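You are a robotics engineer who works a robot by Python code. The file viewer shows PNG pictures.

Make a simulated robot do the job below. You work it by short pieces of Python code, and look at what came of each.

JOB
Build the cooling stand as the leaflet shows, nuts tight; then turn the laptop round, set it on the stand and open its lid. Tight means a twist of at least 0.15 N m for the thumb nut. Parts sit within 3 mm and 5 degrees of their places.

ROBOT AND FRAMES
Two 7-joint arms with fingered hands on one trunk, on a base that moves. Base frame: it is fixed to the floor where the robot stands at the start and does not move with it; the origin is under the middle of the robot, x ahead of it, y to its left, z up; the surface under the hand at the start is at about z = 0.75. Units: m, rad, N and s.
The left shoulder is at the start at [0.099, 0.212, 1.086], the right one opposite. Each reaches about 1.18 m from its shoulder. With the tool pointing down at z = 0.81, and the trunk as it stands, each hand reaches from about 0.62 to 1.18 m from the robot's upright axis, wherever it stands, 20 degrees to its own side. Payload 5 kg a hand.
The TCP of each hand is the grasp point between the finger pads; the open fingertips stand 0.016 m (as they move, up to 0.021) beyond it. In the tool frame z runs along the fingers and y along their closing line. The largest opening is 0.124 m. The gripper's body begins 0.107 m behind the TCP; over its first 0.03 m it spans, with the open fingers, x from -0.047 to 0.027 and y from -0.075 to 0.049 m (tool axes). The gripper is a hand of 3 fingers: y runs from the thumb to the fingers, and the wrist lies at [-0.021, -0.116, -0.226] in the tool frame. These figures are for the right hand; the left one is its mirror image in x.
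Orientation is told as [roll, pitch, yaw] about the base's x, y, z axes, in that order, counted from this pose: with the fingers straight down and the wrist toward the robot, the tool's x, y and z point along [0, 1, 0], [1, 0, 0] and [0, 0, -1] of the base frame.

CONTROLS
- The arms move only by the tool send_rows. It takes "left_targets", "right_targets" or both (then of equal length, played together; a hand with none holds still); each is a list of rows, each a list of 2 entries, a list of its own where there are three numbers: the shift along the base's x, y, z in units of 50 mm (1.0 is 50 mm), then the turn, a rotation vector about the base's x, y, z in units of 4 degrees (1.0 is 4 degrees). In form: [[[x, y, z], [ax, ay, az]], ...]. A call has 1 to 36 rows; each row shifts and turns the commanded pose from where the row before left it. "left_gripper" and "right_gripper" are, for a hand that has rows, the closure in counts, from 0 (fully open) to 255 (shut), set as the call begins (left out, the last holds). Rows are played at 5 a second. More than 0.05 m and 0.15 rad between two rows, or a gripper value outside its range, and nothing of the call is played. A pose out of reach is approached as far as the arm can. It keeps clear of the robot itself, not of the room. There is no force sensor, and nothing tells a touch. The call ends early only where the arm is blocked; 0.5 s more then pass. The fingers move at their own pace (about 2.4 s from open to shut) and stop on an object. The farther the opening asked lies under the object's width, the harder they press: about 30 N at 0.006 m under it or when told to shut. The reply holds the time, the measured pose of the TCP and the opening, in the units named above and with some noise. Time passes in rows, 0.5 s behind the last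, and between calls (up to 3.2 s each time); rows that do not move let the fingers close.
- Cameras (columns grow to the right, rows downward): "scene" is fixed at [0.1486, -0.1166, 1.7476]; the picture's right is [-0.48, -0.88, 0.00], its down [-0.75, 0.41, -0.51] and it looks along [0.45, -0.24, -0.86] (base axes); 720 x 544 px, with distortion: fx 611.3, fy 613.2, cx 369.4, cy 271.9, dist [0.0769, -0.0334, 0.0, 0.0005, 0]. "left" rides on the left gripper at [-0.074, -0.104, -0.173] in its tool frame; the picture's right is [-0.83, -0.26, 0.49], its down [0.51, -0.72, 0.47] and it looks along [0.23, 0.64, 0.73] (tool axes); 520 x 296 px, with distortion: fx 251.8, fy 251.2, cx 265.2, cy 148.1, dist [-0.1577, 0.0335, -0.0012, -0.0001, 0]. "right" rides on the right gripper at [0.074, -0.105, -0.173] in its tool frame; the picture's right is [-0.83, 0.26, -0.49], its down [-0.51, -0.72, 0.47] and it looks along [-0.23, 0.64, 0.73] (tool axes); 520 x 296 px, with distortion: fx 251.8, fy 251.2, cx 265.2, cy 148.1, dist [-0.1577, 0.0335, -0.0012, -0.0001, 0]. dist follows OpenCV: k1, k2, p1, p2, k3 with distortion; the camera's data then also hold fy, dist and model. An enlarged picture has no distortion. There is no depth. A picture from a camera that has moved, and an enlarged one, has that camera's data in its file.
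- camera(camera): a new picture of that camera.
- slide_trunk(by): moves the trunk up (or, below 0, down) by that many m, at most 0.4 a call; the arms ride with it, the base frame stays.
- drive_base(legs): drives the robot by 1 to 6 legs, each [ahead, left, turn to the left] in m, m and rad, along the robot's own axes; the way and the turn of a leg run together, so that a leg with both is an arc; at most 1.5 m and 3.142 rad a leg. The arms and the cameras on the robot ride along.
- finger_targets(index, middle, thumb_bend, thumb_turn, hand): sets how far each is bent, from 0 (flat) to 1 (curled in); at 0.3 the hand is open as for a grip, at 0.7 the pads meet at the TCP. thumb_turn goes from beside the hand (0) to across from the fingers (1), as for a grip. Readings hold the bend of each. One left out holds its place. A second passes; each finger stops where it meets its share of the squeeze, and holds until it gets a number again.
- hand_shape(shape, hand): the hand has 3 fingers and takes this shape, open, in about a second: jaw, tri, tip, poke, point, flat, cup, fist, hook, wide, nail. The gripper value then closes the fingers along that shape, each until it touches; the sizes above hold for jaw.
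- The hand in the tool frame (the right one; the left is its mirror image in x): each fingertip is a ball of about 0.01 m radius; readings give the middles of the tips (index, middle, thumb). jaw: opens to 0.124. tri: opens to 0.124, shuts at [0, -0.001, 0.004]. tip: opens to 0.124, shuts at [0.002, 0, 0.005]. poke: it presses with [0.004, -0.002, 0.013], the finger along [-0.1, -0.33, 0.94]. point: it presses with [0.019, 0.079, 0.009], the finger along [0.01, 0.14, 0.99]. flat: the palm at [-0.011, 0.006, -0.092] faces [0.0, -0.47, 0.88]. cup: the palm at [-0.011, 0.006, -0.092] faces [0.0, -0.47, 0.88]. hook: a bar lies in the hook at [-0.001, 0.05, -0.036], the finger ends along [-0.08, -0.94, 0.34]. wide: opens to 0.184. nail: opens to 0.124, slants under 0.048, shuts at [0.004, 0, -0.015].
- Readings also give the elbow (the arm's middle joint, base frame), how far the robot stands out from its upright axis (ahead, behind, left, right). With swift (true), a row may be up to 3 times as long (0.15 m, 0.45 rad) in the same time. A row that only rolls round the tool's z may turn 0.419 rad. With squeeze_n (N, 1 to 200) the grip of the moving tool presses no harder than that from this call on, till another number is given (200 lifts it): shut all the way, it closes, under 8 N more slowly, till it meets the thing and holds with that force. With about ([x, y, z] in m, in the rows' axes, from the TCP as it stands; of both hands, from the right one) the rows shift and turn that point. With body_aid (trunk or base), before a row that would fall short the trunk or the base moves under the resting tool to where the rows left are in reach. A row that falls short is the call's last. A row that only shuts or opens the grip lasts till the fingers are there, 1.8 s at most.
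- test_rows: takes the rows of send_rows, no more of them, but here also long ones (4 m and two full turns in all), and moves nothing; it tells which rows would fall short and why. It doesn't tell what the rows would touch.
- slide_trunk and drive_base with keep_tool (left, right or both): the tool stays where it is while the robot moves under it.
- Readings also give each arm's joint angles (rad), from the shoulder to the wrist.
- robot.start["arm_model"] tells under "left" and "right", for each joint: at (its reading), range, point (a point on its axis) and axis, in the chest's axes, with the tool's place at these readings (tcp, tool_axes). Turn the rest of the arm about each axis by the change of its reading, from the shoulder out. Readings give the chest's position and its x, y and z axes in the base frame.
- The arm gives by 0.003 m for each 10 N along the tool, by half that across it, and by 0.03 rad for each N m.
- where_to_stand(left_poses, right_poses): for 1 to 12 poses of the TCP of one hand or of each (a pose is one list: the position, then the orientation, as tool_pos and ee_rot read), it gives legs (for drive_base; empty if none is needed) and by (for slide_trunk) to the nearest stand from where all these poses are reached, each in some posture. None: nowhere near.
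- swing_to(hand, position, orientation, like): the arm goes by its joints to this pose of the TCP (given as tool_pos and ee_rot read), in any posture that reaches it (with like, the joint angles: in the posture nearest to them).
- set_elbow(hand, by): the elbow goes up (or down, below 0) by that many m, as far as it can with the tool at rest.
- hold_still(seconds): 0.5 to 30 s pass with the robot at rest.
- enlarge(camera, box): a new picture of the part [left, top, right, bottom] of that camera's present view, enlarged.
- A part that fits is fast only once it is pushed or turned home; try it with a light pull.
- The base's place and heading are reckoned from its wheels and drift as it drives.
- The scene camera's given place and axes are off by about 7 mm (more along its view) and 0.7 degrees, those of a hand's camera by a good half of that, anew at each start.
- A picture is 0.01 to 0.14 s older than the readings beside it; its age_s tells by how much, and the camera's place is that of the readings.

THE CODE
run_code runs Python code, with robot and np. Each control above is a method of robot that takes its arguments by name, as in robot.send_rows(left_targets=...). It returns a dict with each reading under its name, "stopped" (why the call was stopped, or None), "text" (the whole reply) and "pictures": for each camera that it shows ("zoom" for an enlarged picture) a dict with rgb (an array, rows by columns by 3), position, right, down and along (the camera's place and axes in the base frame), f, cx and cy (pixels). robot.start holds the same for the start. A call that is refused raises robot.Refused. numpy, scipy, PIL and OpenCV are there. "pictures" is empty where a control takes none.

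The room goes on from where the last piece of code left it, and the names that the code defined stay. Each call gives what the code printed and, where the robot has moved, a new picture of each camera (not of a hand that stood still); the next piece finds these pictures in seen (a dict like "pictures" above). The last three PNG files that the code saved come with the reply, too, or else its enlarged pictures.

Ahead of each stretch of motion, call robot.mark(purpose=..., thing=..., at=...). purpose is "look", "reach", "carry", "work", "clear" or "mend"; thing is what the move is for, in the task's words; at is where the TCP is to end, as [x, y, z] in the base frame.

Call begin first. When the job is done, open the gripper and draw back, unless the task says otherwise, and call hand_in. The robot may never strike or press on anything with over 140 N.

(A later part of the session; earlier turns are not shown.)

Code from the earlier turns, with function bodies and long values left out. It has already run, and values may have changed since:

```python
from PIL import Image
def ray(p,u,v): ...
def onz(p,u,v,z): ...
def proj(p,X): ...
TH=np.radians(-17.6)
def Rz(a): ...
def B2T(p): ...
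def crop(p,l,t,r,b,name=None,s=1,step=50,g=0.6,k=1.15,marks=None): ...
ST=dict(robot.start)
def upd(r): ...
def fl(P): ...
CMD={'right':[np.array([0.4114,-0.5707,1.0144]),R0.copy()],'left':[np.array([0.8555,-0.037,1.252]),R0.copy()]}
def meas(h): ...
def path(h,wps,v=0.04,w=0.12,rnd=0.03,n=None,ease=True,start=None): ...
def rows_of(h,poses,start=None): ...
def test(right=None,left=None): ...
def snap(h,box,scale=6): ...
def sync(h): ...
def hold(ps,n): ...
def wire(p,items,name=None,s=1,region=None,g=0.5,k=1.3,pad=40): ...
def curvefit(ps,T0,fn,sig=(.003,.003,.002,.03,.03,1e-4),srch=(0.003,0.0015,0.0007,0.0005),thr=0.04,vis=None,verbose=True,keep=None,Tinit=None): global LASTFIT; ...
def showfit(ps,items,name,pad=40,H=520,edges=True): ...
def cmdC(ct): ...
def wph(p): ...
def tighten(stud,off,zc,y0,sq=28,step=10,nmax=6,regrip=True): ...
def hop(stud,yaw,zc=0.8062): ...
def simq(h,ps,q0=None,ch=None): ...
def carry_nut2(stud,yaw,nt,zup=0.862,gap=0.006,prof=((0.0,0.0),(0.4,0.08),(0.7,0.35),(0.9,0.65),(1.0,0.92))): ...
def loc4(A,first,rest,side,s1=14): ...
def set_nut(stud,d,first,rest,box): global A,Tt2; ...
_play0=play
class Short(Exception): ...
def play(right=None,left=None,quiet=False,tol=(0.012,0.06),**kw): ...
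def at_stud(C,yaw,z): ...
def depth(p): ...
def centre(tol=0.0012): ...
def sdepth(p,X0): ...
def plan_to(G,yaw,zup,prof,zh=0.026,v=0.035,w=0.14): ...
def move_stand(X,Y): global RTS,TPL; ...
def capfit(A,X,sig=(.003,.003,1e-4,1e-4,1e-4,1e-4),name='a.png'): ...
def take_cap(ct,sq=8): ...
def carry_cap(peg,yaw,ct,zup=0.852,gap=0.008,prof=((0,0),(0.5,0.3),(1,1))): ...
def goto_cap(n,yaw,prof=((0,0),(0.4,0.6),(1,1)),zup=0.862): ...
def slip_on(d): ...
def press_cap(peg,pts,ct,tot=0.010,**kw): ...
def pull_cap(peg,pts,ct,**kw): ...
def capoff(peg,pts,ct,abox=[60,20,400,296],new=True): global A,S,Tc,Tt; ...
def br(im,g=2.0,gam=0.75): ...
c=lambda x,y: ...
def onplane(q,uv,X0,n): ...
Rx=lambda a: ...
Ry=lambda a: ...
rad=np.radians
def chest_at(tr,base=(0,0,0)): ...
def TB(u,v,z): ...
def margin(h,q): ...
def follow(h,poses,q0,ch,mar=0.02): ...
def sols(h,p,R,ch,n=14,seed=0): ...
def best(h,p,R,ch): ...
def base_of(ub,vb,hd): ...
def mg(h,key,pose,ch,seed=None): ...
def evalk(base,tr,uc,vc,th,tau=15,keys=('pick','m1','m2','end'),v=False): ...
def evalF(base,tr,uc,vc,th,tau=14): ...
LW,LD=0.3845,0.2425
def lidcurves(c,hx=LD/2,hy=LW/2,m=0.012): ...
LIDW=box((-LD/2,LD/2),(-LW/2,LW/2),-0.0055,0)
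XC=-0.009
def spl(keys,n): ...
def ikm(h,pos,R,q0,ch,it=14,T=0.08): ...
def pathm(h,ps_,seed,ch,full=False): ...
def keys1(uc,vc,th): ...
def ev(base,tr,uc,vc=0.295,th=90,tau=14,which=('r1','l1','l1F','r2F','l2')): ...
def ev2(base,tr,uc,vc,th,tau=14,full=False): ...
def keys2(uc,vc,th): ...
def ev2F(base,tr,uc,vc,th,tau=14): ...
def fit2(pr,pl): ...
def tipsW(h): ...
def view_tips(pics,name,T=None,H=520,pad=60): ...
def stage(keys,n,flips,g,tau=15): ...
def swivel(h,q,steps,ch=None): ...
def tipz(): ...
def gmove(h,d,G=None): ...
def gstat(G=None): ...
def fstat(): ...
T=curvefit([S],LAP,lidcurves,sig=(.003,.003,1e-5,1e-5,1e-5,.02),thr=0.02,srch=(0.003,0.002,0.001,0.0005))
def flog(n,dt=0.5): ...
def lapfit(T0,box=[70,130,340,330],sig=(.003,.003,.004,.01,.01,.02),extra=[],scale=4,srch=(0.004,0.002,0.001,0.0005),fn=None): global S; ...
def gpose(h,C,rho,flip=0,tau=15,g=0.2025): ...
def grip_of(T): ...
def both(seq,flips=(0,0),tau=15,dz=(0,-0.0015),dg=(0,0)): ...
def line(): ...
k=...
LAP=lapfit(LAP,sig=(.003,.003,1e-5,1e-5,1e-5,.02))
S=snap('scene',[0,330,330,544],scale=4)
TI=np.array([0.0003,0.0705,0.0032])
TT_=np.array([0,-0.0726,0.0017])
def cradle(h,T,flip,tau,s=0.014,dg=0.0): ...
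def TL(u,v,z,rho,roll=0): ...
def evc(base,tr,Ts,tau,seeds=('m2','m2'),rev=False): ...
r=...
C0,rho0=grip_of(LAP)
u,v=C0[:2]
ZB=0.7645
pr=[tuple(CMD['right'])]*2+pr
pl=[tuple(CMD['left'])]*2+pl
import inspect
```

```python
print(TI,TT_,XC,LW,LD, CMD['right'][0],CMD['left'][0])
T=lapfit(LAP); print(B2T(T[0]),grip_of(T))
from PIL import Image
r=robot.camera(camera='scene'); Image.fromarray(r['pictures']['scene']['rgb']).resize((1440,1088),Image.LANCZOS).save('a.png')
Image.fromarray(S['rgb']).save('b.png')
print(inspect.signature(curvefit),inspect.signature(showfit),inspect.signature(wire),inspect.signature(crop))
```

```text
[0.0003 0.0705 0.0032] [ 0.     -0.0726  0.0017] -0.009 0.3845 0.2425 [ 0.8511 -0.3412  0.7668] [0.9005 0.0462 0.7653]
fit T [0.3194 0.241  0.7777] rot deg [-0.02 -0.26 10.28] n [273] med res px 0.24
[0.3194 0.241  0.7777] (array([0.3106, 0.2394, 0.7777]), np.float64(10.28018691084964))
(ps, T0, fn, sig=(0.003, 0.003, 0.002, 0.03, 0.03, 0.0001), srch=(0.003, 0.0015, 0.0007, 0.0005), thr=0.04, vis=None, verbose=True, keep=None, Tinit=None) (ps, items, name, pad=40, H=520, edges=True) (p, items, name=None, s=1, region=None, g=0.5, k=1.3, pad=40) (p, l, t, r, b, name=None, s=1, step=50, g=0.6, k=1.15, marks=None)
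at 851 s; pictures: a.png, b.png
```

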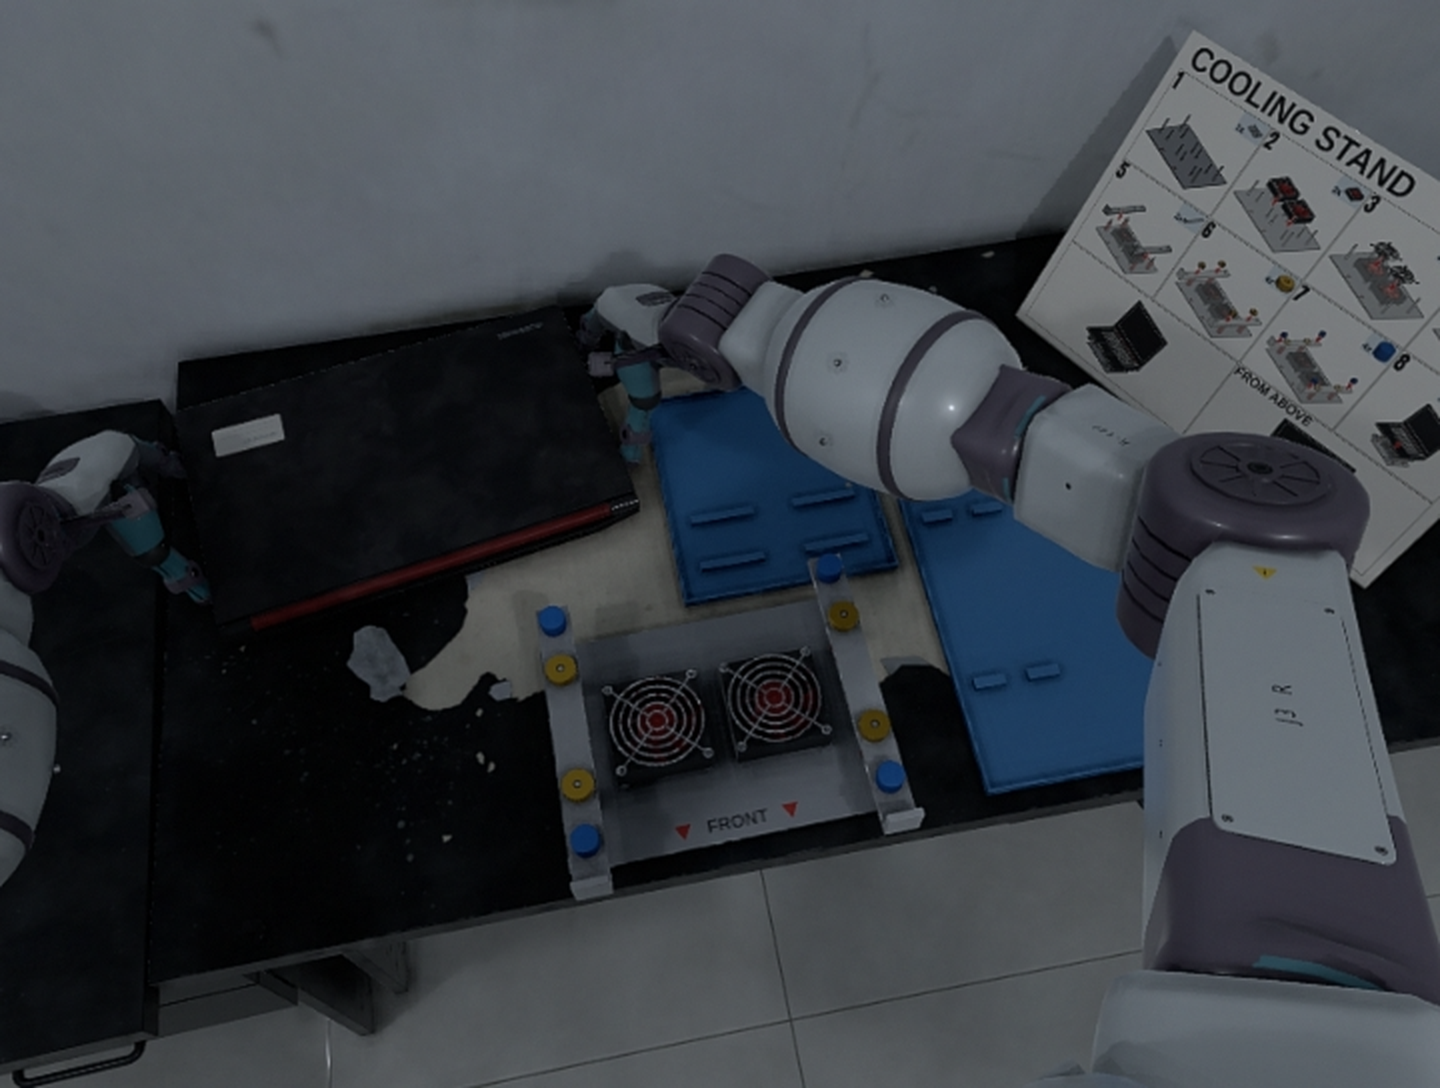

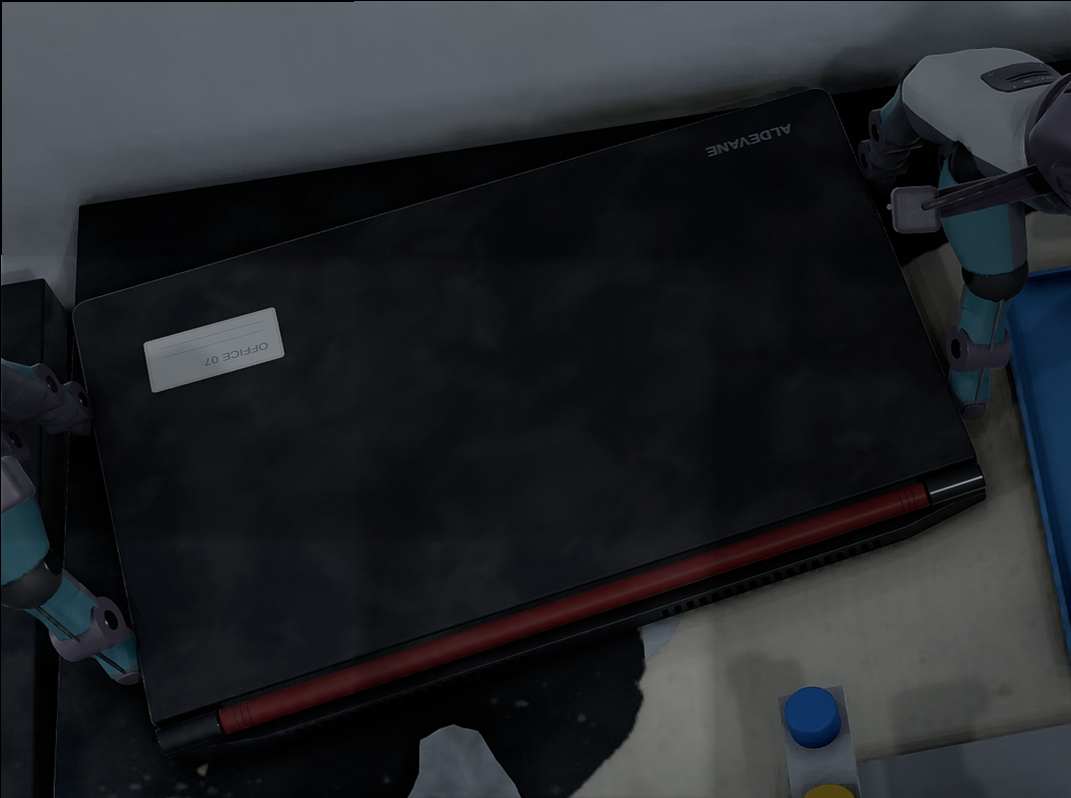

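```python
r=upd(robot.camera(camera='scene')); line(); fstat()
ZB=0.7645
def slide_poses(keys,n,g0,g1=None,tau=15):
    K=spl(keys,n); g1=g0 if g1 is None else g1
    return both([(u,v,ZB,rho,g0+(g1-g0)*min(1,(i+1)/3)) for i,(u,v,rho) in enumerate(K)],tau=tau)
k1=[(0,0.311,0.24,10.3),(1,0.285,0.2495,19.5)]
pr,pl=slide_poses(k1,12,0.1945,0.196)
print(np.array(rows_of('right',pr)).round(2)[[0,1,2,6]]); print(np.array(rows_of('left',pl)).round(2)[[0,1,2,6]])
print(test(pr,pl))
def corners(u,v,rho):
    R=Rz(rad(rho))[:2,:2]; return [(np.array([u,v])+R@np.array(c)).round(3).tolist() for c in ((0.131,-LW/2),(0.131,LW/2),(-0.134,LW/2),(-0.134,-LW/2))]
for k in [(0.311,0.24,10.3),(0.285,0.2495,19.5),(0.278,0.252,22),(0.258,0.262,32),(0.225,0.277,50),(0.17,0.29,66),(0.075,0.30,78)]: print(k,corners(*k))
```

```text
848.3 l err [-1.6  9.   1.7] tool [ 8.3 -1.6 -3.9] tipz [0.7637, 0.7644] y [71.6, -67.4] | r err [ -0.6 -13.9  -0.8] tool [-13.7  -0.2  -2.7] tipz [0.7664, 0.7656] y [73.0, -72.7]
t 848.3 [('left', [0.3, 0.93, 0.35, 0.97], 0.1102, [[-0.0056, 0.0716, 0.0045], [-0.0039, -0.0674, 0.004]]), ('right', [0.3, 0.93, 0.3, 1.0], 0.1104, [[0.0132, 0.073, 0.003], [0.0066, -0.0727, 0.0021]])]
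[[[ 0.    0.    0.  ]
  [-0.    0.    0.06]]

 [[ 0.01  0.    0.  ]
  [ 0.    0.    0.09]]

 [[ 0.01  0.01  0.  ]
  [-0.    0.    0.15]]

 [[ 0.03  0.05  0.  ]
  [-0.    0.    0.33]]]
[[[-0.03  0.03  0.  ]
  [ 0.   -0.    0.06]]

 [[-0.04  0.03  0.  ]
  [-0.    0.    0.09]]

 [[-0.07  0.04  0.  ]
  [-0.   -0.    0.15]]

 [[-0.15  0.05  0.  ]
  [-0.   -0.    0.33]]]
every row is in reach
left fingertips at the last pose, as now bent (base frame): [[0.918, 0.061, 0.765], [0.842, 0.094, 0.819], [0.78, 0.06, 0.765]]
right fingertips at the last pose, as now bent (base frame): [[0.927, -0.31, 0.766], [0.855, -0.355, 0.818], [0.789, -0.323, 0.767]]
(0.311, 0.24, 10.3) [[0.474, 0.074], [0.406, 0.453], [0.145, 0.405], [0.214, 0.027]]
(0.285, 0.2495, 19.5) [[0.473, 0.112], [0.344, 0.474], [0.095, 0.386], [0.223, 0.024]]
(0.278, 0.252, 22) [[0.471, 0.123], [0.327, 0.479], [0.082, 0.38], [0.226, 0.024]]
(0.258, 0.262, 32) [[0.471, 0.168], [0.267, 0.494], [0.042, 0.354], [0.246, 0.028]]
(0.225, 0.277, 50) [[0.456, 0.254], [0.162, 0.501], [-0.008, 0.298], [0.286, 0.051]]
(0.17, 0.29, 66) [[0.399, 0.331], [0.048, 0.488], [-0.06, 0.246], [0.291, 0.089]]
(0.075, 0.3, 78) [[0.29, 0.388], [-0.086, 0.468], [-0.141, 0.209], [0.235, 0.129]]
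at 853 s; pictures: scene
```

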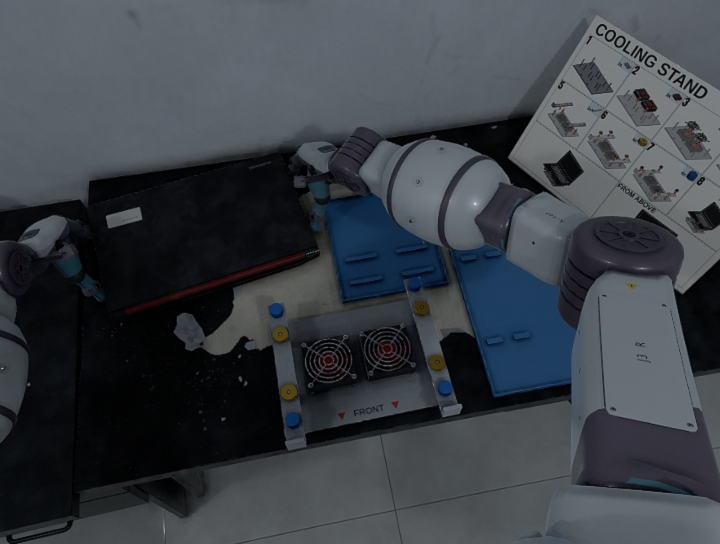

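```python
robot.mark(purpose='work',thing='laptop',at=[float(x) for x in pr[-1][0]])
play(pr,pl,quiet=True,tol=(0.022,0.12))
def lap_of(u,v,rho,z=0.7772): 
    G=Rz(TH+rad(rho)); return (TB(u,v,z)-G@[XC,0,0],G)
def track(k,box=None,srch=(0.016,0.008,0.004,0.002,0.001,0.0005)):
    global LAP
    T0=lap_of(*k)
    if box is None:
        ps=seen['scene']; P=np.array([proj(SC,T0[0]+T0[1]@[a*0.16,b*0.22,0]) for a in (-1,1) for b in (-1,1)])
        box=[int(max(0,P[:,0].min())),int(max(0,P[:,1].min())),int(min(720,P[:,0].max())),int(min(544,P[:,1].max()))]
    T=lapfit(T0,box,sig=(.02,.02,.001,.003,.003,.15),scale=3,srch=srch); LAP=T
    c,r=grip_of(T); print('laptop',c.round(4),round(r,2),'asked',k); return T
SC=robot.camera(camera='scene')['pictures']['scene']
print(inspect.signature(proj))
line(); fstat()
track((0.285,0.2495,19.5)); line(); tipz(); gstat()
Image.fromarray(br(S['rgb'],0.6)).save('a.png')
```

```text
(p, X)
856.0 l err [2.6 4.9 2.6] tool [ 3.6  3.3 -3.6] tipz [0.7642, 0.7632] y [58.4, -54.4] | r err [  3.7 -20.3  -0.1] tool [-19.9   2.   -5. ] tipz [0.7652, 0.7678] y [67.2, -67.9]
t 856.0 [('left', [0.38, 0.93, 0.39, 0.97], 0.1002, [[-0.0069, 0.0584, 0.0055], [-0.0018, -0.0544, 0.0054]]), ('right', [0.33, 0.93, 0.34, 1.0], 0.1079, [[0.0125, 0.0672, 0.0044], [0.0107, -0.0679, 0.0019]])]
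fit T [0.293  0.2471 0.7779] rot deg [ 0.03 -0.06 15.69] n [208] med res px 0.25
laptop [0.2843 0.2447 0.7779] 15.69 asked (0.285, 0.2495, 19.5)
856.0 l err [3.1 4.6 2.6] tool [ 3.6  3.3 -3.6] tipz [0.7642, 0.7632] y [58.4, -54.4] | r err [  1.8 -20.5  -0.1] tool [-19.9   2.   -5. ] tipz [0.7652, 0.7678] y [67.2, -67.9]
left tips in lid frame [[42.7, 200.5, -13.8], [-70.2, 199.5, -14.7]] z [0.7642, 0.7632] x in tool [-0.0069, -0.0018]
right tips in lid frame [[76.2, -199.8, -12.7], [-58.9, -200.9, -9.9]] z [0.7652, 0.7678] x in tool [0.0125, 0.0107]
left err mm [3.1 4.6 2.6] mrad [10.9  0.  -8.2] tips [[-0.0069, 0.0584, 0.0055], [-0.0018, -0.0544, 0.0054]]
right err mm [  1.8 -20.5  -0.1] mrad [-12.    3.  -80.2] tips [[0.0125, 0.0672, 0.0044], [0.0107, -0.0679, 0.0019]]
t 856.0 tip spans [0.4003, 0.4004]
at 856 s; pictures: scene, right, left, a.png
```

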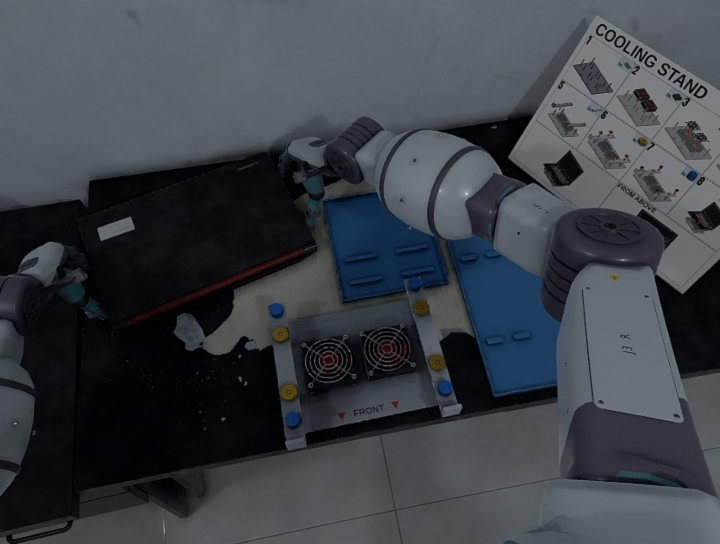

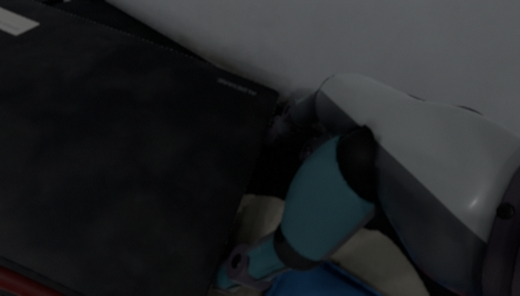

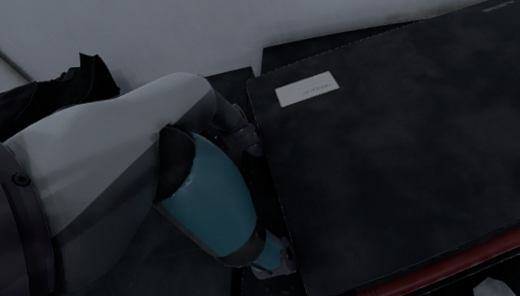

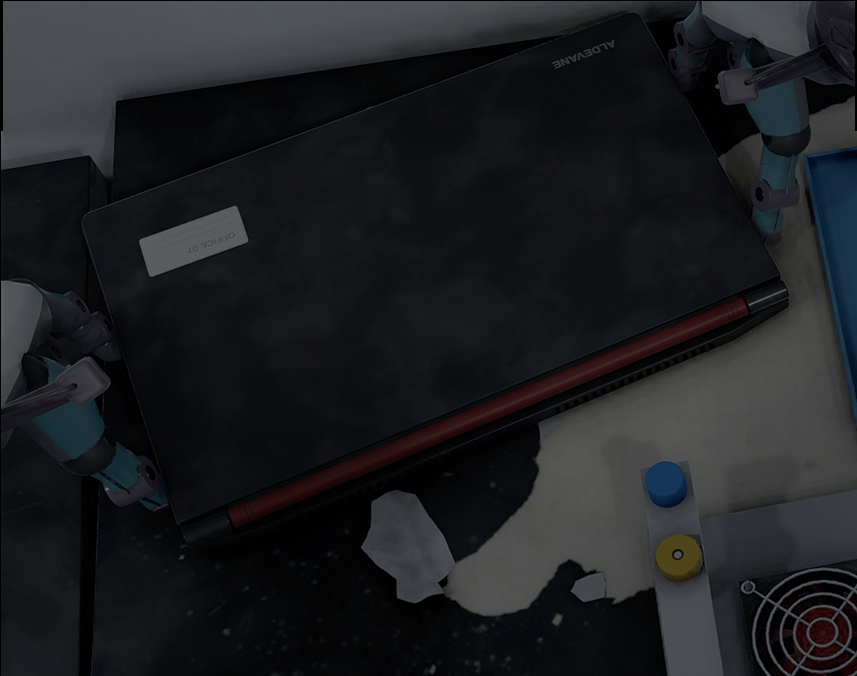

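```python
def clear_(u,v,rho):
    c=np.array(corners(u,v,rho)); R=Rz(rad(rho))[:2,:2]; pc=R.T@(np.array([0.097,0.138])-[u,v])
    d=np.array([max(abs(pc[0]+0.0015)-0.1325,0),max(abs(pc[1])-LW/2,0)])
    fl_=np.array([u,v])+R@[0.122,LW/2]
    return dict(wall=round(1000*(0.489-c[:,0].max())),tray=round(1000*(c[3,1]-0.004)),plate=round(1000*np.linalg.norm(d)),flv=round(fl_[1]-0.003,3))
KA=[(0,0.285,0.2495,19.5),(0.3,0.258,0.254,34),(0.62,0.238,0.257,50),(1,0.215,0.270,68)]
for k in spl(KA,10): print(k.round(3),clear_(k[0],k[1]-0.005,k[2]-4))
pr,pl=slide_poses(KA,36,0.196); print(test(pr,pl))
KB=[(0,0.285,0.2495,19.5),(0.22,0.258,0.254,34),(0.44,0.238,0.257,50),(0.66,0.215,0.270,68),(0.84,0.16,0.29,80),(1,0.075,0.305,86)]
pr,pl=slide_poses(KB,36,0.196); print(test(pr,pl))
```

```text
[ 0.282  0.25  20.921] {'wall': 26, 'tray': 18, 'plate': 74, 'flv': np.float64(0.461)}
[ 0.276  0.251 23.63 ] {'wall': 25, 'tray': 16, 'plate': 71, 'flv': np.float64(0.465)}
[ 0.267  0.253 28.456] {'wall': 23, 'tray': 13, 'plate': 66, 'flv': np.float64(0.47)}
[ 0.256  0.254 35.474] {'wall': 21, 'tray': 11, 'plate': 60, 'flv': np.float64(0.474)}
[ 0.245  0.256 44.037] {'wall': 20, 'tray': 13, 'plate': 52, 'flv': np.float64(0.473)}
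[ 0.235  0.258 52.434] {'wall': 23, 'tray': 21, 'plate': 43, 'flv': np.float64(0.469)}
[ 0.226  0.262 59.297] {'wall': 30, 'tray': 33, 'plate': 37, 'flv': np.float64(0.464)}
[ 0.22   0.266 63.998] {'wall': 37, 'tray': 45, 'plate': 34, 'flv': np.float64(0.46)}
[ 0.217  0.269 66.626] {'wall': 41, 'tray': 52, 'plate': 33, 'flv': np.float64(0.457)}
[ 0.215  0.27  68.   ] {'wall': 44, 'tray': 56, 'plate': 32, 'flv': np.float64(0.456)}
right hand would fall short: row 22, 23, 24, 25, 26, 27, 28, 29 (row 22: the arm is stretched; short by 0.008 m and 0.035 rad; the last pose is in reach with the trunk moved by -0.1 m; with body_aid the robot looks for a place from which the rows are in reach)
left fingertips at the last pose, as now bent (base frame): [[0.686, 0.078, 0.763], [0.617, 0.051, 0.819], [0.61, -0.008, 0.763]]
right fingertips at the last pose, as now bent (base frame): [[0.975, -0.152, 0.766], [0.961, -0.235, 0.818], [0.889, -0.263, 0.769]]
right hand would fall short: row 18, 19, 20, 21, 22 (row 18: the arm is stretched; short by 0.014 m and 0.07 rad; another posture of the arm reaches the last pose; with body_aid the robot looks for a place from which the rows are in reach)
left fingertips at the last pose, as now bent (base frame): [[0.517, 0.113, 0.763], [0.459, 0.066, 0.819], [0.47, 0.006, 0.763]]
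right fingertips at the last pose, as now bent (base frame): [[0.862, -0.016, 0.766], [0.874, -0.1, 0.818], [0.814, -0.149, 0.769]]
at 858 s; pictures: scene, left
```

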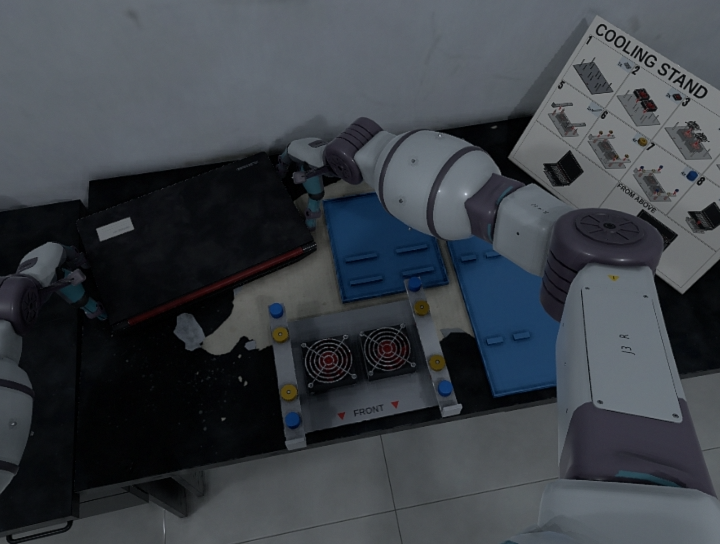

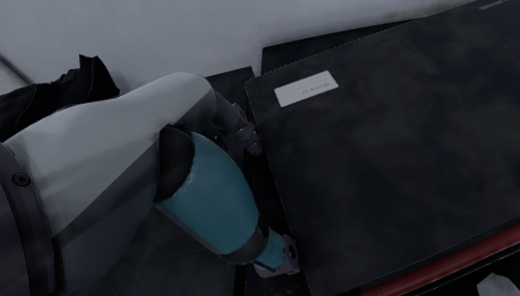

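```python
KB=[(0,0.285,0.2495,19.5),(0.2,0.256,0.254,34),(0.42,0.222,0.263,50),(0.66,0.172,0.286,66),(1,0.075,0.308,83)]
for k in spl(KB,16): print(k.round(3),clear_(k[0],k[1]-0.005,k[2]-4))
pr,pl=slide_poses(KB,36,0.196); print(test(pr,pl))
```

```text
[ 0.283  0.25  20.718] {'wall': 26, 'tray': 18, 'plate': 74, 'flv': np.float64(0.461)}
[ 0.279  0.25  22.44 ] {'wall': 25, 'tray': 16, 'plate': 73, 'flv': np.float64(0.463)}
[ 0.274  0.251 25.093] {'wall': 24, 'tray': 14, 'plate': 70, 'flv': np.float64(0.466)}
[ 0.266  0.252 28.966] {'wall': 23, 'tray': 12, 'plate': 66, 'flv': np.float64(0.47)}
[ 0.256  0.254 34.161] {'wall': 23, 'tray': 12, 'plate': 59, 'flv': np.float64(0.474)}
[ 0.243  0.257 40.654] {'wall': 26, 'tray': 14, 'plate': 51, 'flv': np.float64(0.476)}
[ 0.227  0.261 48.017] {'wall': 34, 'tray': 21, 'plate': 42, 'flv': np.float64(0.476)}
[ 0.207  0.27  55.599] {'wall': 50, 'tray': 36, 'plate': 34, 'flv': np.float64(0.477)}
[ 0.184  0.281 62.859] {'wall': 73, 'tray': 58, 'plate': 29, 'flv': np.float64(0.477)}
[ 0.16   0.29  68.805] {'wall': 99, 'tray': 78, 'plate': 26, 'flv': np.float64(0.474)}
[ 0.136  0.296 73.585] {'wall': 127, 'tray': 95, 'plate': 23, 'flv': np.float64(0.47)}
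[ 0.116  0.301 77.188] {'wall': 151, 'tray': 108, 'plate': 23, 'flv': np.float64(0.465)}
[ 0.1    0.304 79.693] {'wall': 171, 'tray': 118, 'plate': 23, 'flv': np.float64(0.462)}
[ 0.088  0.306 81.31 ] {'wall': 184, 'tray': 124, 'plate': 23, 'flv': np.float64(0.459)}
[ 0.081  0.307 82.313] {'wall': 194, 'tray': 128, 'plate': 23, 'flv': np.float64(0.458)}
[ 0.075  0.308 83.   ] {'wall': 200, 'tray': 131, 'plate': 24, 'flv': np.float64(0.456)}
right hand would fall short: row 20 (row 20: the arm is stretched; short by 0.015 m and 0.052 rad; another posture of the arm reaches the last pose; with body_aid the robot looks for a place from which the rows are in reach)
left fingertips at the last pose, as now bent (base frame): [[0.525, 0.124, 0.763], [0.465, 0.079, 0.819], [0.475, 0.018, 0.764]]
right fingertips at the last pose, as now bent (base frame): [[0.863, -0.022, 0.766], [0.87, -0.107, 0.818], [0.808, -0.154, 0.769]]
at 860 s; pictures: scene
```

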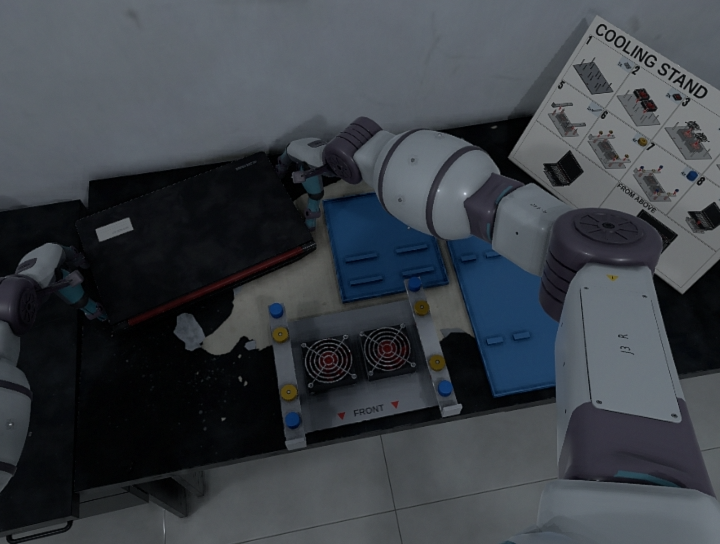

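```python
K2=[(0,0.285,0.2495,19.5),(0.55,0.256,0.254,33.5),(1,0.232,0.26,44)]
pr,pl=slide_poses(K2,20,0.196); print(test(pr,pl)[:60])
robot.mark(purpose='work',thing='laptop',at=[float(x) for x in pr[-1][0]])
play(pr,pl,quiet=True,tol=(0.026,0.14))
fstat()
track((0.232,0.255,40)); line(); tipz(); gstat()
Image.fromarray(br(S['rgb'],0.6)).save('a.png')
```

```text
every row is in reach
left fingertips at the last pose, as n
t 866.8 [('left', [0.29, 0.93, 0.34, 0.97], 0.1181, [[-0.0056, 0.0734, 0.0027], [-0.005, -0.0686, 0.0033]]), ('right', [0.35, 0.93, 0.35, 0.94], 0.1073, [[0.0155, 0.0619, 0.0056], [0.0102, -0.0701, 0.002]])]
fit T [0.2348 0.2632 0.7769] rot deg [ 0.04  0.04 48.44] n [60] med res px 0.81
laptop [0.2288 0.2565 0.7769] 48.44 asked (0.232, 0.255, 40)
866.8 l err [7.6 6.2 2.7] tool [ 5.5  7.5 -4.3] tipz [0.7665, 0.7664] y [73.4, -68.6] | r err [ -4.2 -16.6  -0.6] tool [-16.7  -1.6  -3.6] tipz [0.7643, 0.7672] y [61.9, -70.1]
left tips in lid frame [[92.8, 194.1, -10.4], [-49.1, 198.5, -10.7]] z [0.7665, 0.7664] x in tool [-0.0056, -0.005]
right tips in lid frame [[41.0, -206.5, -12.4], [-90.3, -191.6, -9.5]] z [0.7643, 0.7672] x in tool [0.0155, 0.0102]
left err mm [7.6 6.2 2.7] mrad [ 2.   2.3 54.2] tips [[-0.0056, 0.0734, 0.0027], [-0.005, -0.0686, 0.0033]]
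right err mm [ -4.2 -16.6  -0.6] mrad [-10.2   5.5 -85.9] tips [[0.0155, 0.0619, 0.0056], [0.0102, -0.0701, 0.002]]
t 866.8 tip spans [0.4006, 0.3902]
at 867 s; pictures: scene, right, left, a.png
```

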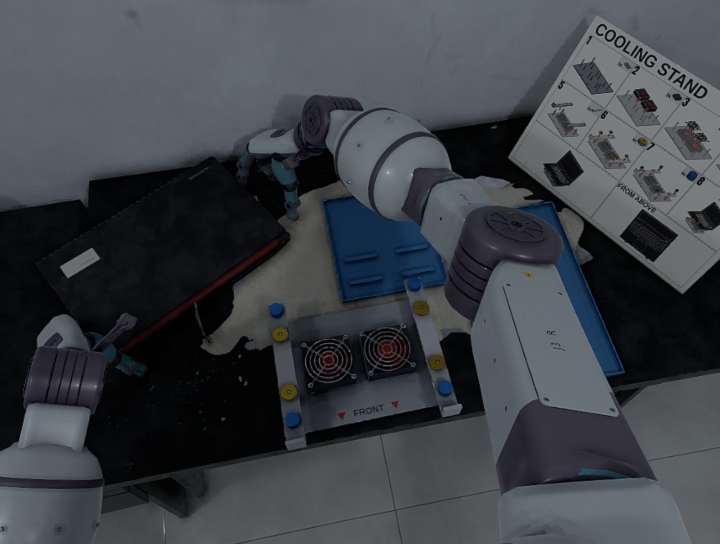

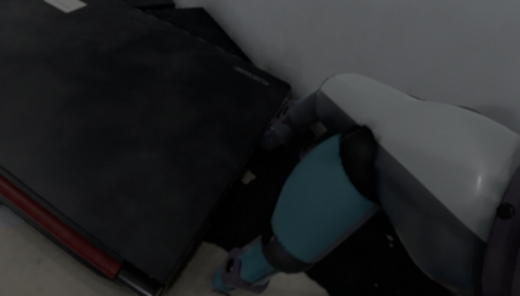

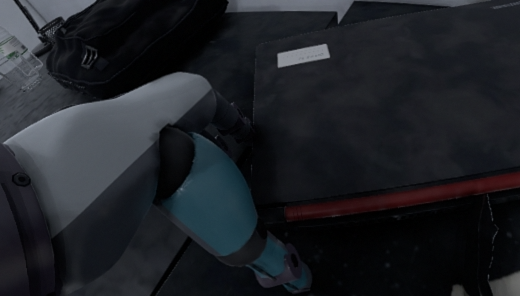

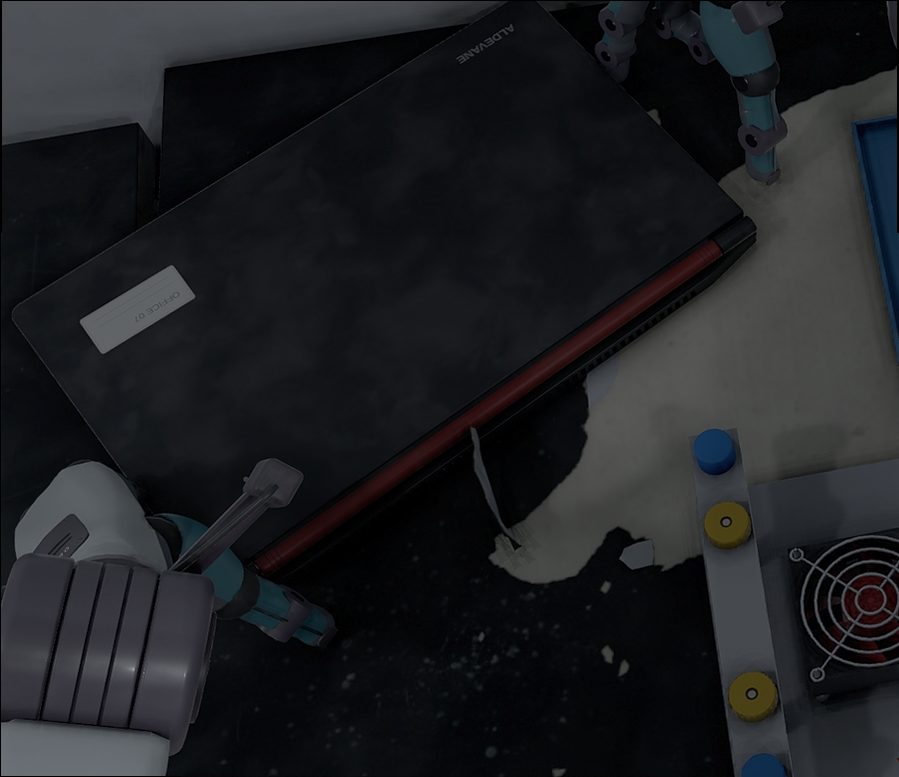

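```python
p1=snap('scene',[160,270,250,370],scale=6); Image.fromarray(br(p1['rgb'],0.45)).resize((810,900),Image.LANCZOS).save('a.png')
p2=snap('left',[420,150,520,296],scale=6); Image.fromarray(br(p2['rgb'],0.45)).save('b.png')
p3=snap('right',[0,120,260,296],scale=4); Image.fromarray(br(p3['rgb'],0.45)).save('c.png')
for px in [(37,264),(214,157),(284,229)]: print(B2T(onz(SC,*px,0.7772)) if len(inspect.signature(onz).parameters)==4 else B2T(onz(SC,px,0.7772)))
```

```text
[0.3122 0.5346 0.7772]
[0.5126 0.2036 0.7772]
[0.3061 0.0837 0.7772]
at 871 s; pictures: a.png, b.png, c.png
```

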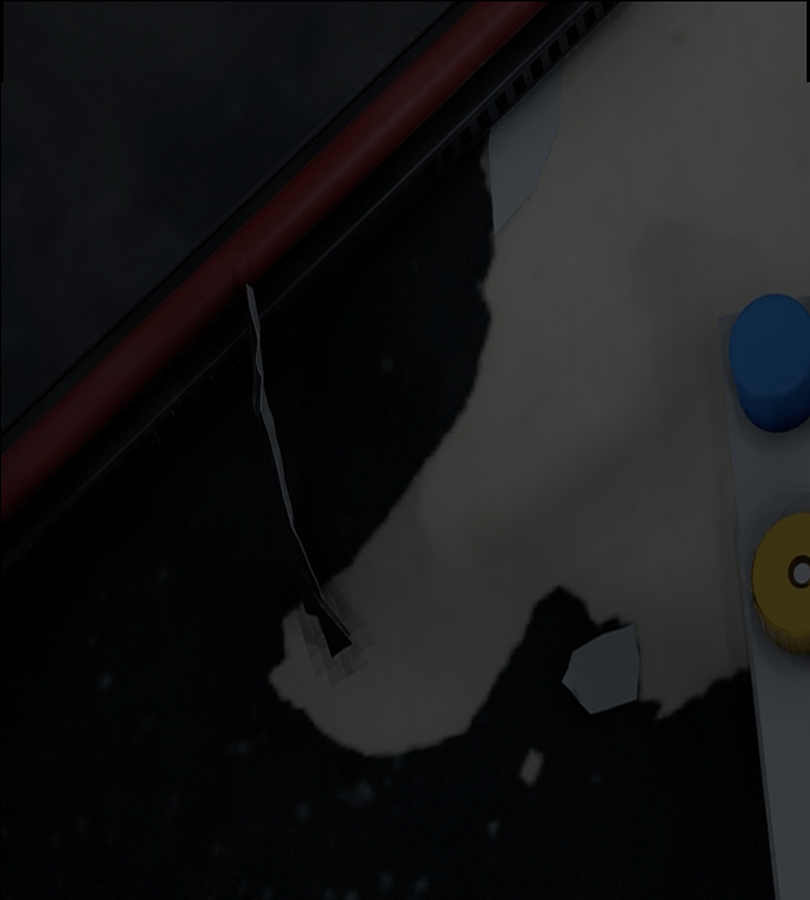

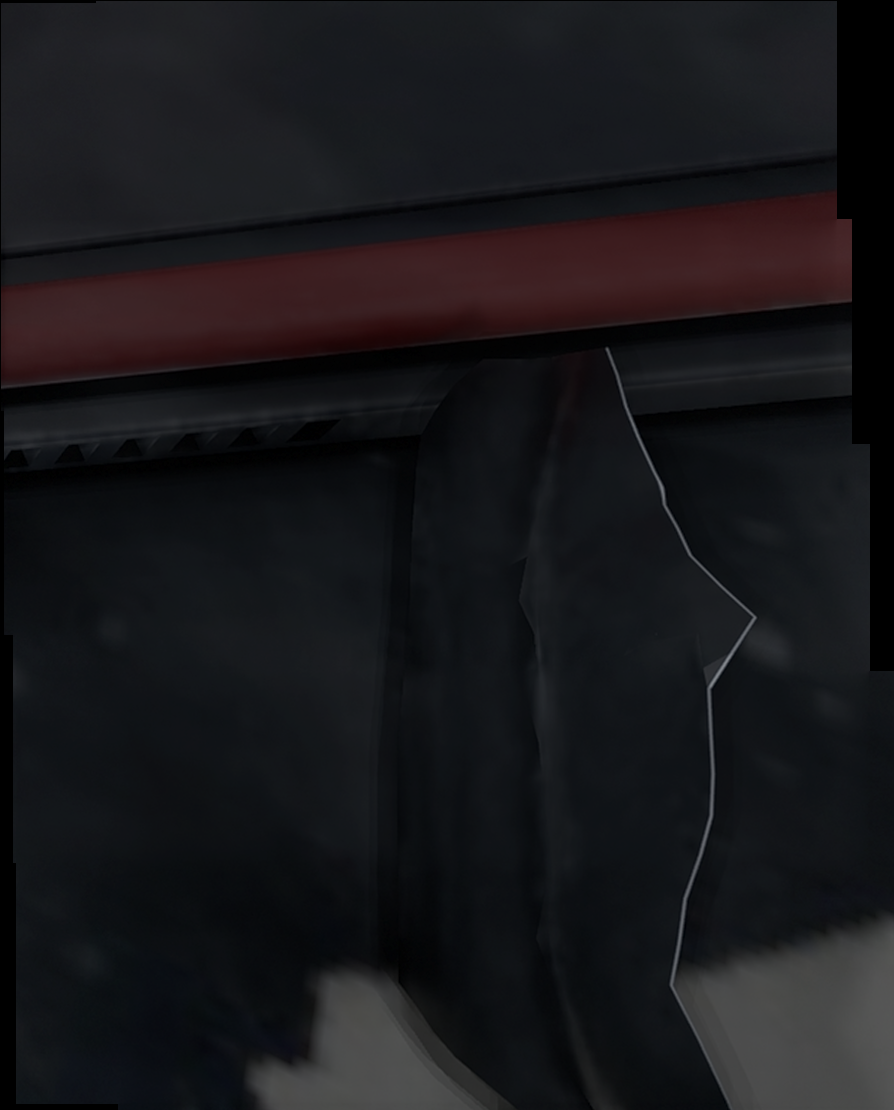

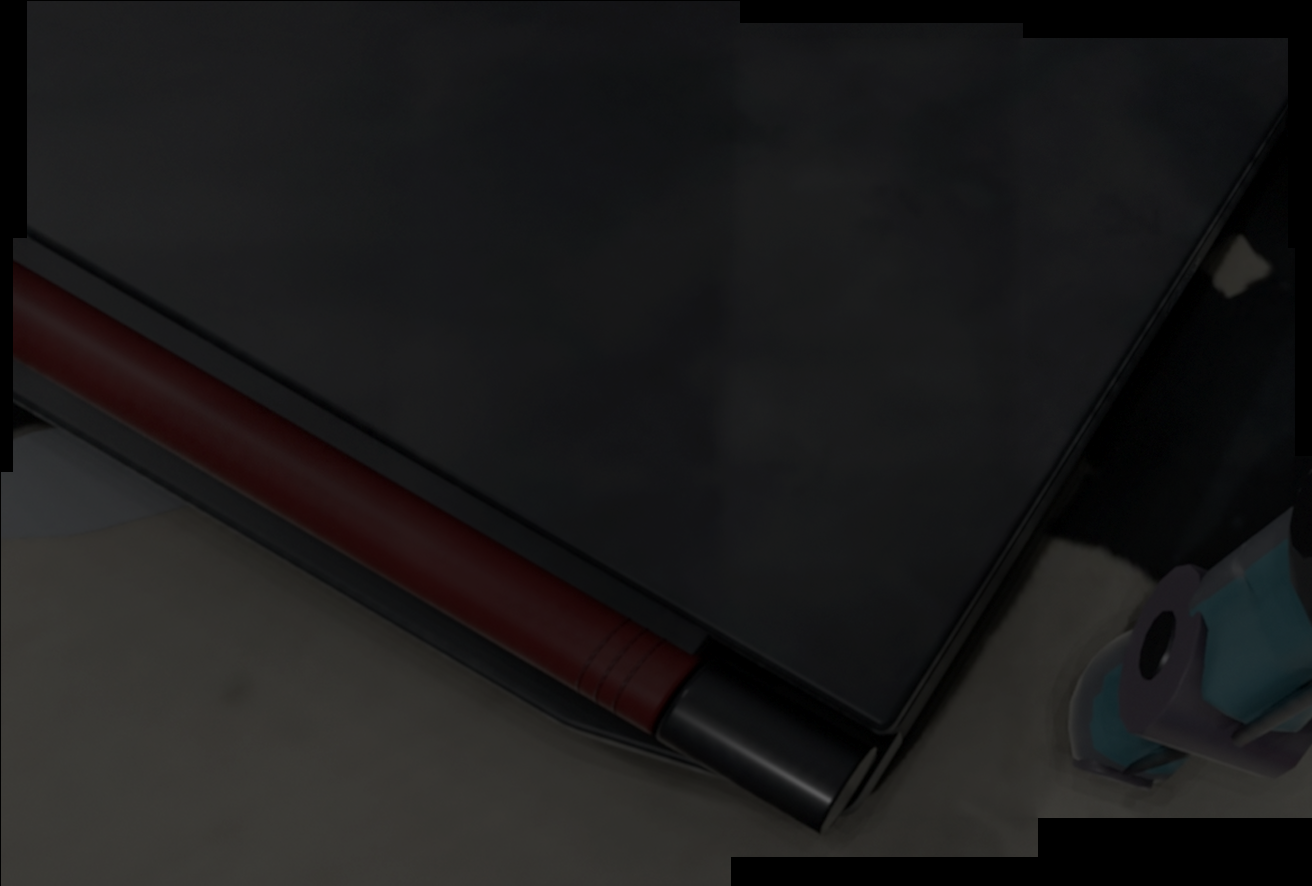

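```python
Image.fromarray(br(p1['rgb'],2.5)).resize((810,900),Image.LANCZOS).save('a.png')
p2=snap('left',[380,130,520,296],scale=4); Image.fromarray(br(p2['rgb'],3)).save('b.png')
T0=lap_of(0.305,0.305,31); T=lapfit(T0,[20,140,310,360],sig=(.02,.02,.01,.03,.03,.15),scale=3,srch=(0.016,0.008,0.004,0.002,0.001,0.0005)); print(grip_of(T))
wire(S,[box_(T) ] if False else [],None) if False else None
im=br(S['rgb'],2.2).copy()
import cv2
for a,b in (((1,1),(1,-1)),((1,-1),(-1,-1)),((-1,-1),(-1,1)),((-1,1),(1,1))):
    A=proj(S,T[0]+T[1]@[a[0]*LD/2,a[1]*LW/2,0]); B=proj(S,T[0]+T[1]@[b[0]*LD/2,b[1]*LW/2,0]); cv2.line(im,tuple(int(round(x)) for x in A),tuple(int(round(x)) for x in B),(0,255,0),1)
Image.fromarray(im).save('c.png')
```

```text
fit T [0.2909 0.317  0.7786] rot deg [-2.49  3.8  30.16] n [193] med res px 0.25
(array([0.2831, 0.3125, 0.7793]), np.float64(30.11965571154956))
at 874 s; pictures: a.png, b.png, c.png
```

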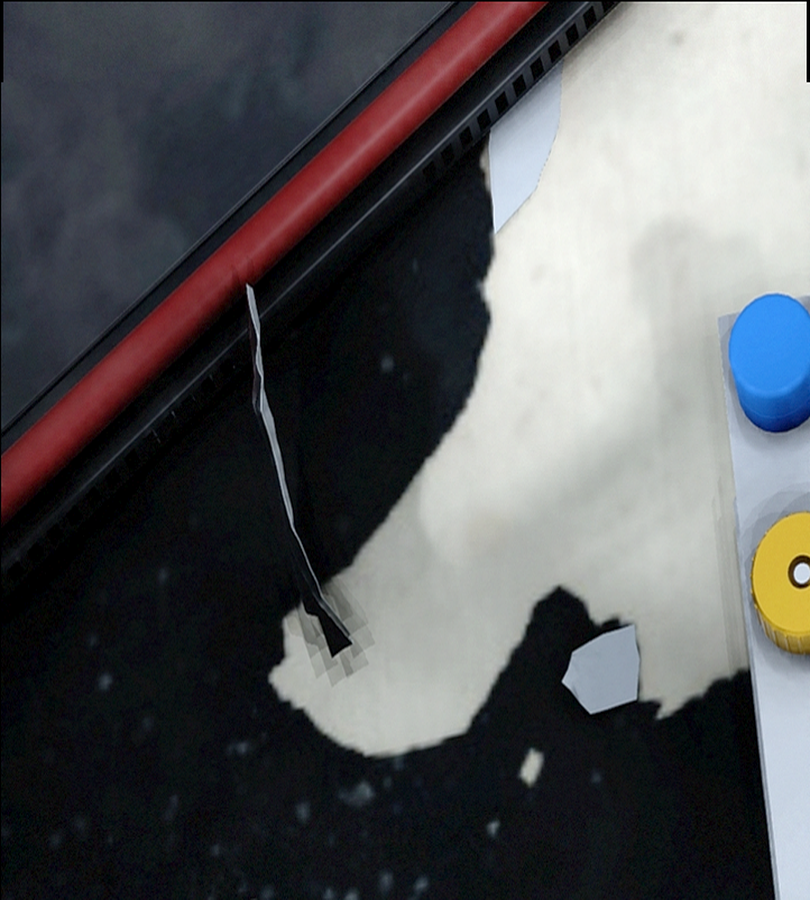

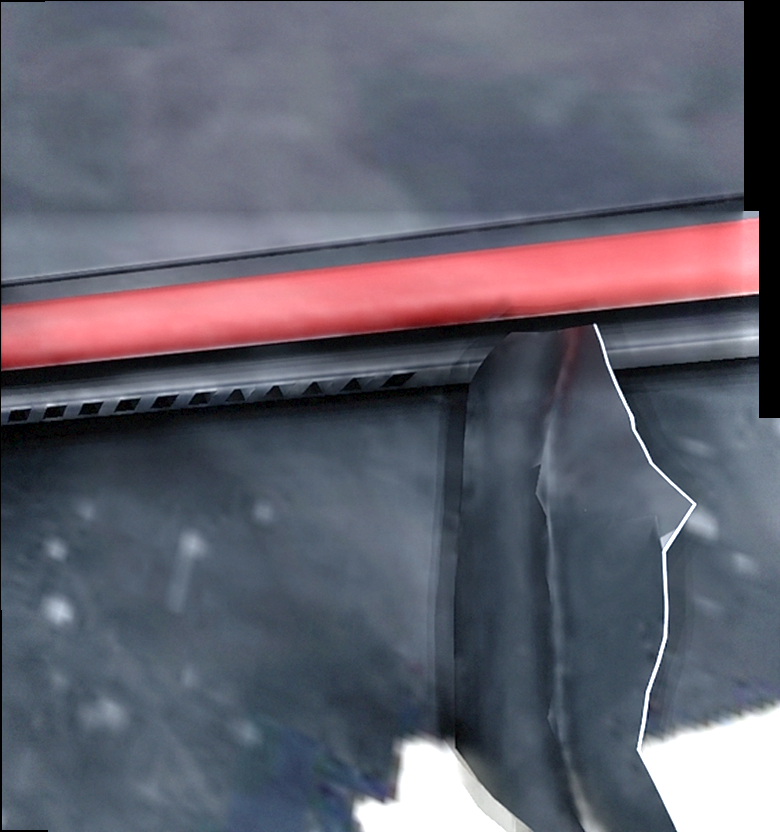

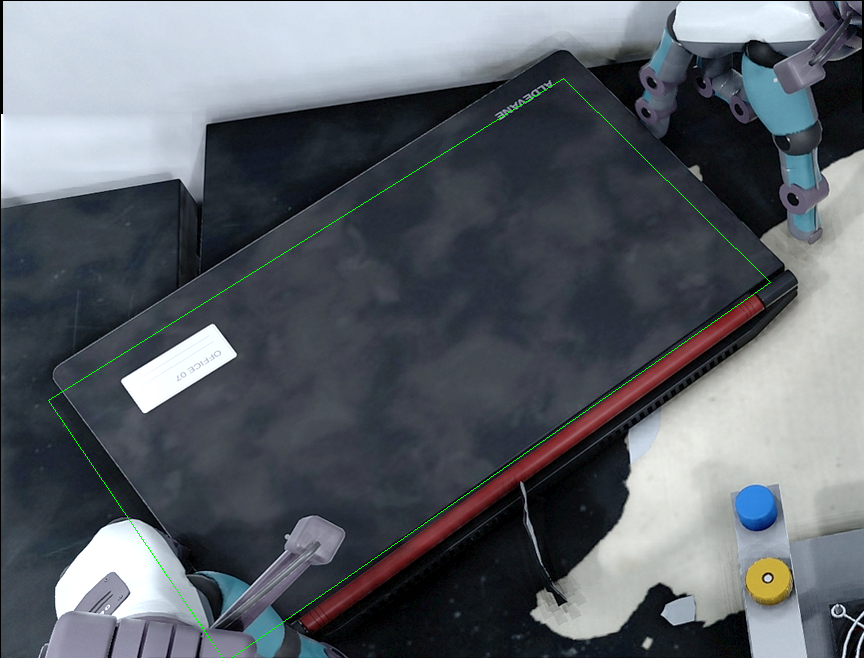

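```python
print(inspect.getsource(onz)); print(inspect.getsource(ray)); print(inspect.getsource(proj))
c1,c2,c3=[onz(S,*px,0.7772) if len(inspect.signature(onz).parameters)==4 else onz(S,px,0.7772) for px in [(50,372),(566,46),(784,268)]]
print(B2T(c1),B2T(c2),B2T(c3),np.linalg.norm(c1-c2),np.linalg.norm(c2-c3))
cc=(c1+c3)/2; yd=(c1-c2)/np.linalg.norm(c1-c2); G=Rz(np.arctan2(yd[1],yd[0])-np.pi/2)
T=lapfit((cc,G),[20,140,310,360],sig=(.005,.005,.005,.03,.03,.03),scale=3,srch=(0.003,0.002,0.001,0.0005)); print(grip_of(T)); LAP=T
tipz(); line()
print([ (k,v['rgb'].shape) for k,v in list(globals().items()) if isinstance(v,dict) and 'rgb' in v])
s0=robot.start['pictures']['scene']; Image.fromarray(br(s0['rgb'][260:380,150:290],2.2)).resize((980,840),Image.LANCZOS).save('a.png')
Image.fromarray(br(SC['rgb'][260:380,150:290],2.2)).resize((980,840),Image.LANCZOS).save('b.png')
Image.fromarray(br(seen['scene']['rgb'][260:380,150:290],2.2)).resize((980,840),Image.LANCZOS).save('c.png')
```

```text
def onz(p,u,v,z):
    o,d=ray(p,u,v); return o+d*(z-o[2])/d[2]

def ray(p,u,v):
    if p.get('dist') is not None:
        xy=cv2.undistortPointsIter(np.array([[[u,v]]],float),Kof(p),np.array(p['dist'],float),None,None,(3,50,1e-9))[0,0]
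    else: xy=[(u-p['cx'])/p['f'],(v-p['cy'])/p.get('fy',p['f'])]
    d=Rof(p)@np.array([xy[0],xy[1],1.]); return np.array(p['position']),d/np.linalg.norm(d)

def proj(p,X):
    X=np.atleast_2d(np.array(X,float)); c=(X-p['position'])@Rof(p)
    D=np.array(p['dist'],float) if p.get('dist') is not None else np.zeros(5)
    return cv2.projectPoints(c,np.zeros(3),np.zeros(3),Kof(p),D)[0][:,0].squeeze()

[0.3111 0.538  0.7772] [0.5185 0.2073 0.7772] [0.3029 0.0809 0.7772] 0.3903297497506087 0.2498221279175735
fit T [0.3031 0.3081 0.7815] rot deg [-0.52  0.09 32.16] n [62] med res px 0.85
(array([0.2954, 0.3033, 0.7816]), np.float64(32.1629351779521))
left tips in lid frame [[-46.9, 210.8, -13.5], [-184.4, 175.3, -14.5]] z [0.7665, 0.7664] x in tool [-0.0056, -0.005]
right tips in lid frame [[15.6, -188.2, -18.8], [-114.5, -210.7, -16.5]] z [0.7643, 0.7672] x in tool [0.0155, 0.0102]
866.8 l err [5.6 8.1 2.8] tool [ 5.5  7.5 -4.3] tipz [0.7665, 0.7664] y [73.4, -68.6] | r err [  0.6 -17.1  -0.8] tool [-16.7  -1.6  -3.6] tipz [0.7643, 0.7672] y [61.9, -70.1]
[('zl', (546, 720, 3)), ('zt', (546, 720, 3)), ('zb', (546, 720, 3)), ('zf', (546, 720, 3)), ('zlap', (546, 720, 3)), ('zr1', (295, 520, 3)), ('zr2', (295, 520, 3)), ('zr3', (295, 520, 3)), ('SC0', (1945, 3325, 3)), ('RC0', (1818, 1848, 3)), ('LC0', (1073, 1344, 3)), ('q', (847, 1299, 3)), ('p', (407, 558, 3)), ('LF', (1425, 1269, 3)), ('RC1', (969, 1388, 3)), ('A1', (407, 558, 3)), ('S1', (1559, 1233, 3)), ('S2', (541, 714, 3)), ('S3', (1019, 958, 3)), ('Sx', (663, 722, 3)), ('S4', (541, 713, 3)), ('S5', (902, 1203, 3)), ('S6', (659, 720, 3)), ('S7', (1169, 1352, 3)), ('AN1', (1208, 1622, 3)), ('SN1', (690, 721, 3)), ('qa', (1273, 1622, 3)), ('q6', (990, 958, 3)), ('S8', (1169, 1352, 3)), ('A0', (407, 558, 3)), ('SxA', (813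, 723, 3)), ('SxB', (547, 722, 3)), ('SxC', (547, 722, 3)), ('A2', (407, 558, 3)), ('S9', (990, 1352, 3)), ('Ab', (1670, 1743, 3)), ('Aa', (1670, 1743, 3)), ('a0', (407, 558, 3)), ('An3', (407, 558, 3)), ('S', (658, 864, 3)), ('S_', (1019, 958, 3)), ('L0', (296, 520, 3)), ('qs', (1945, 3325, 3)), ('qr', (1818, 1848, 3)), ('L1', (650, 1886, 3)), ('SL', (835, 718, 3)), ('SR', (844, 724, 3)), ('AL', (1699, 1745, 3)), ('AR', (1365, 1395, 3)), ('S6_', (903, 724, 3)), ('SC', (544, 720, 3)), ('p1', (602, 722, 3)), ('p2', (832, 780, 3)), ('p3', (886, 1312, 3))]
at 876 s; pictures: a.png, b.png, c.png
```

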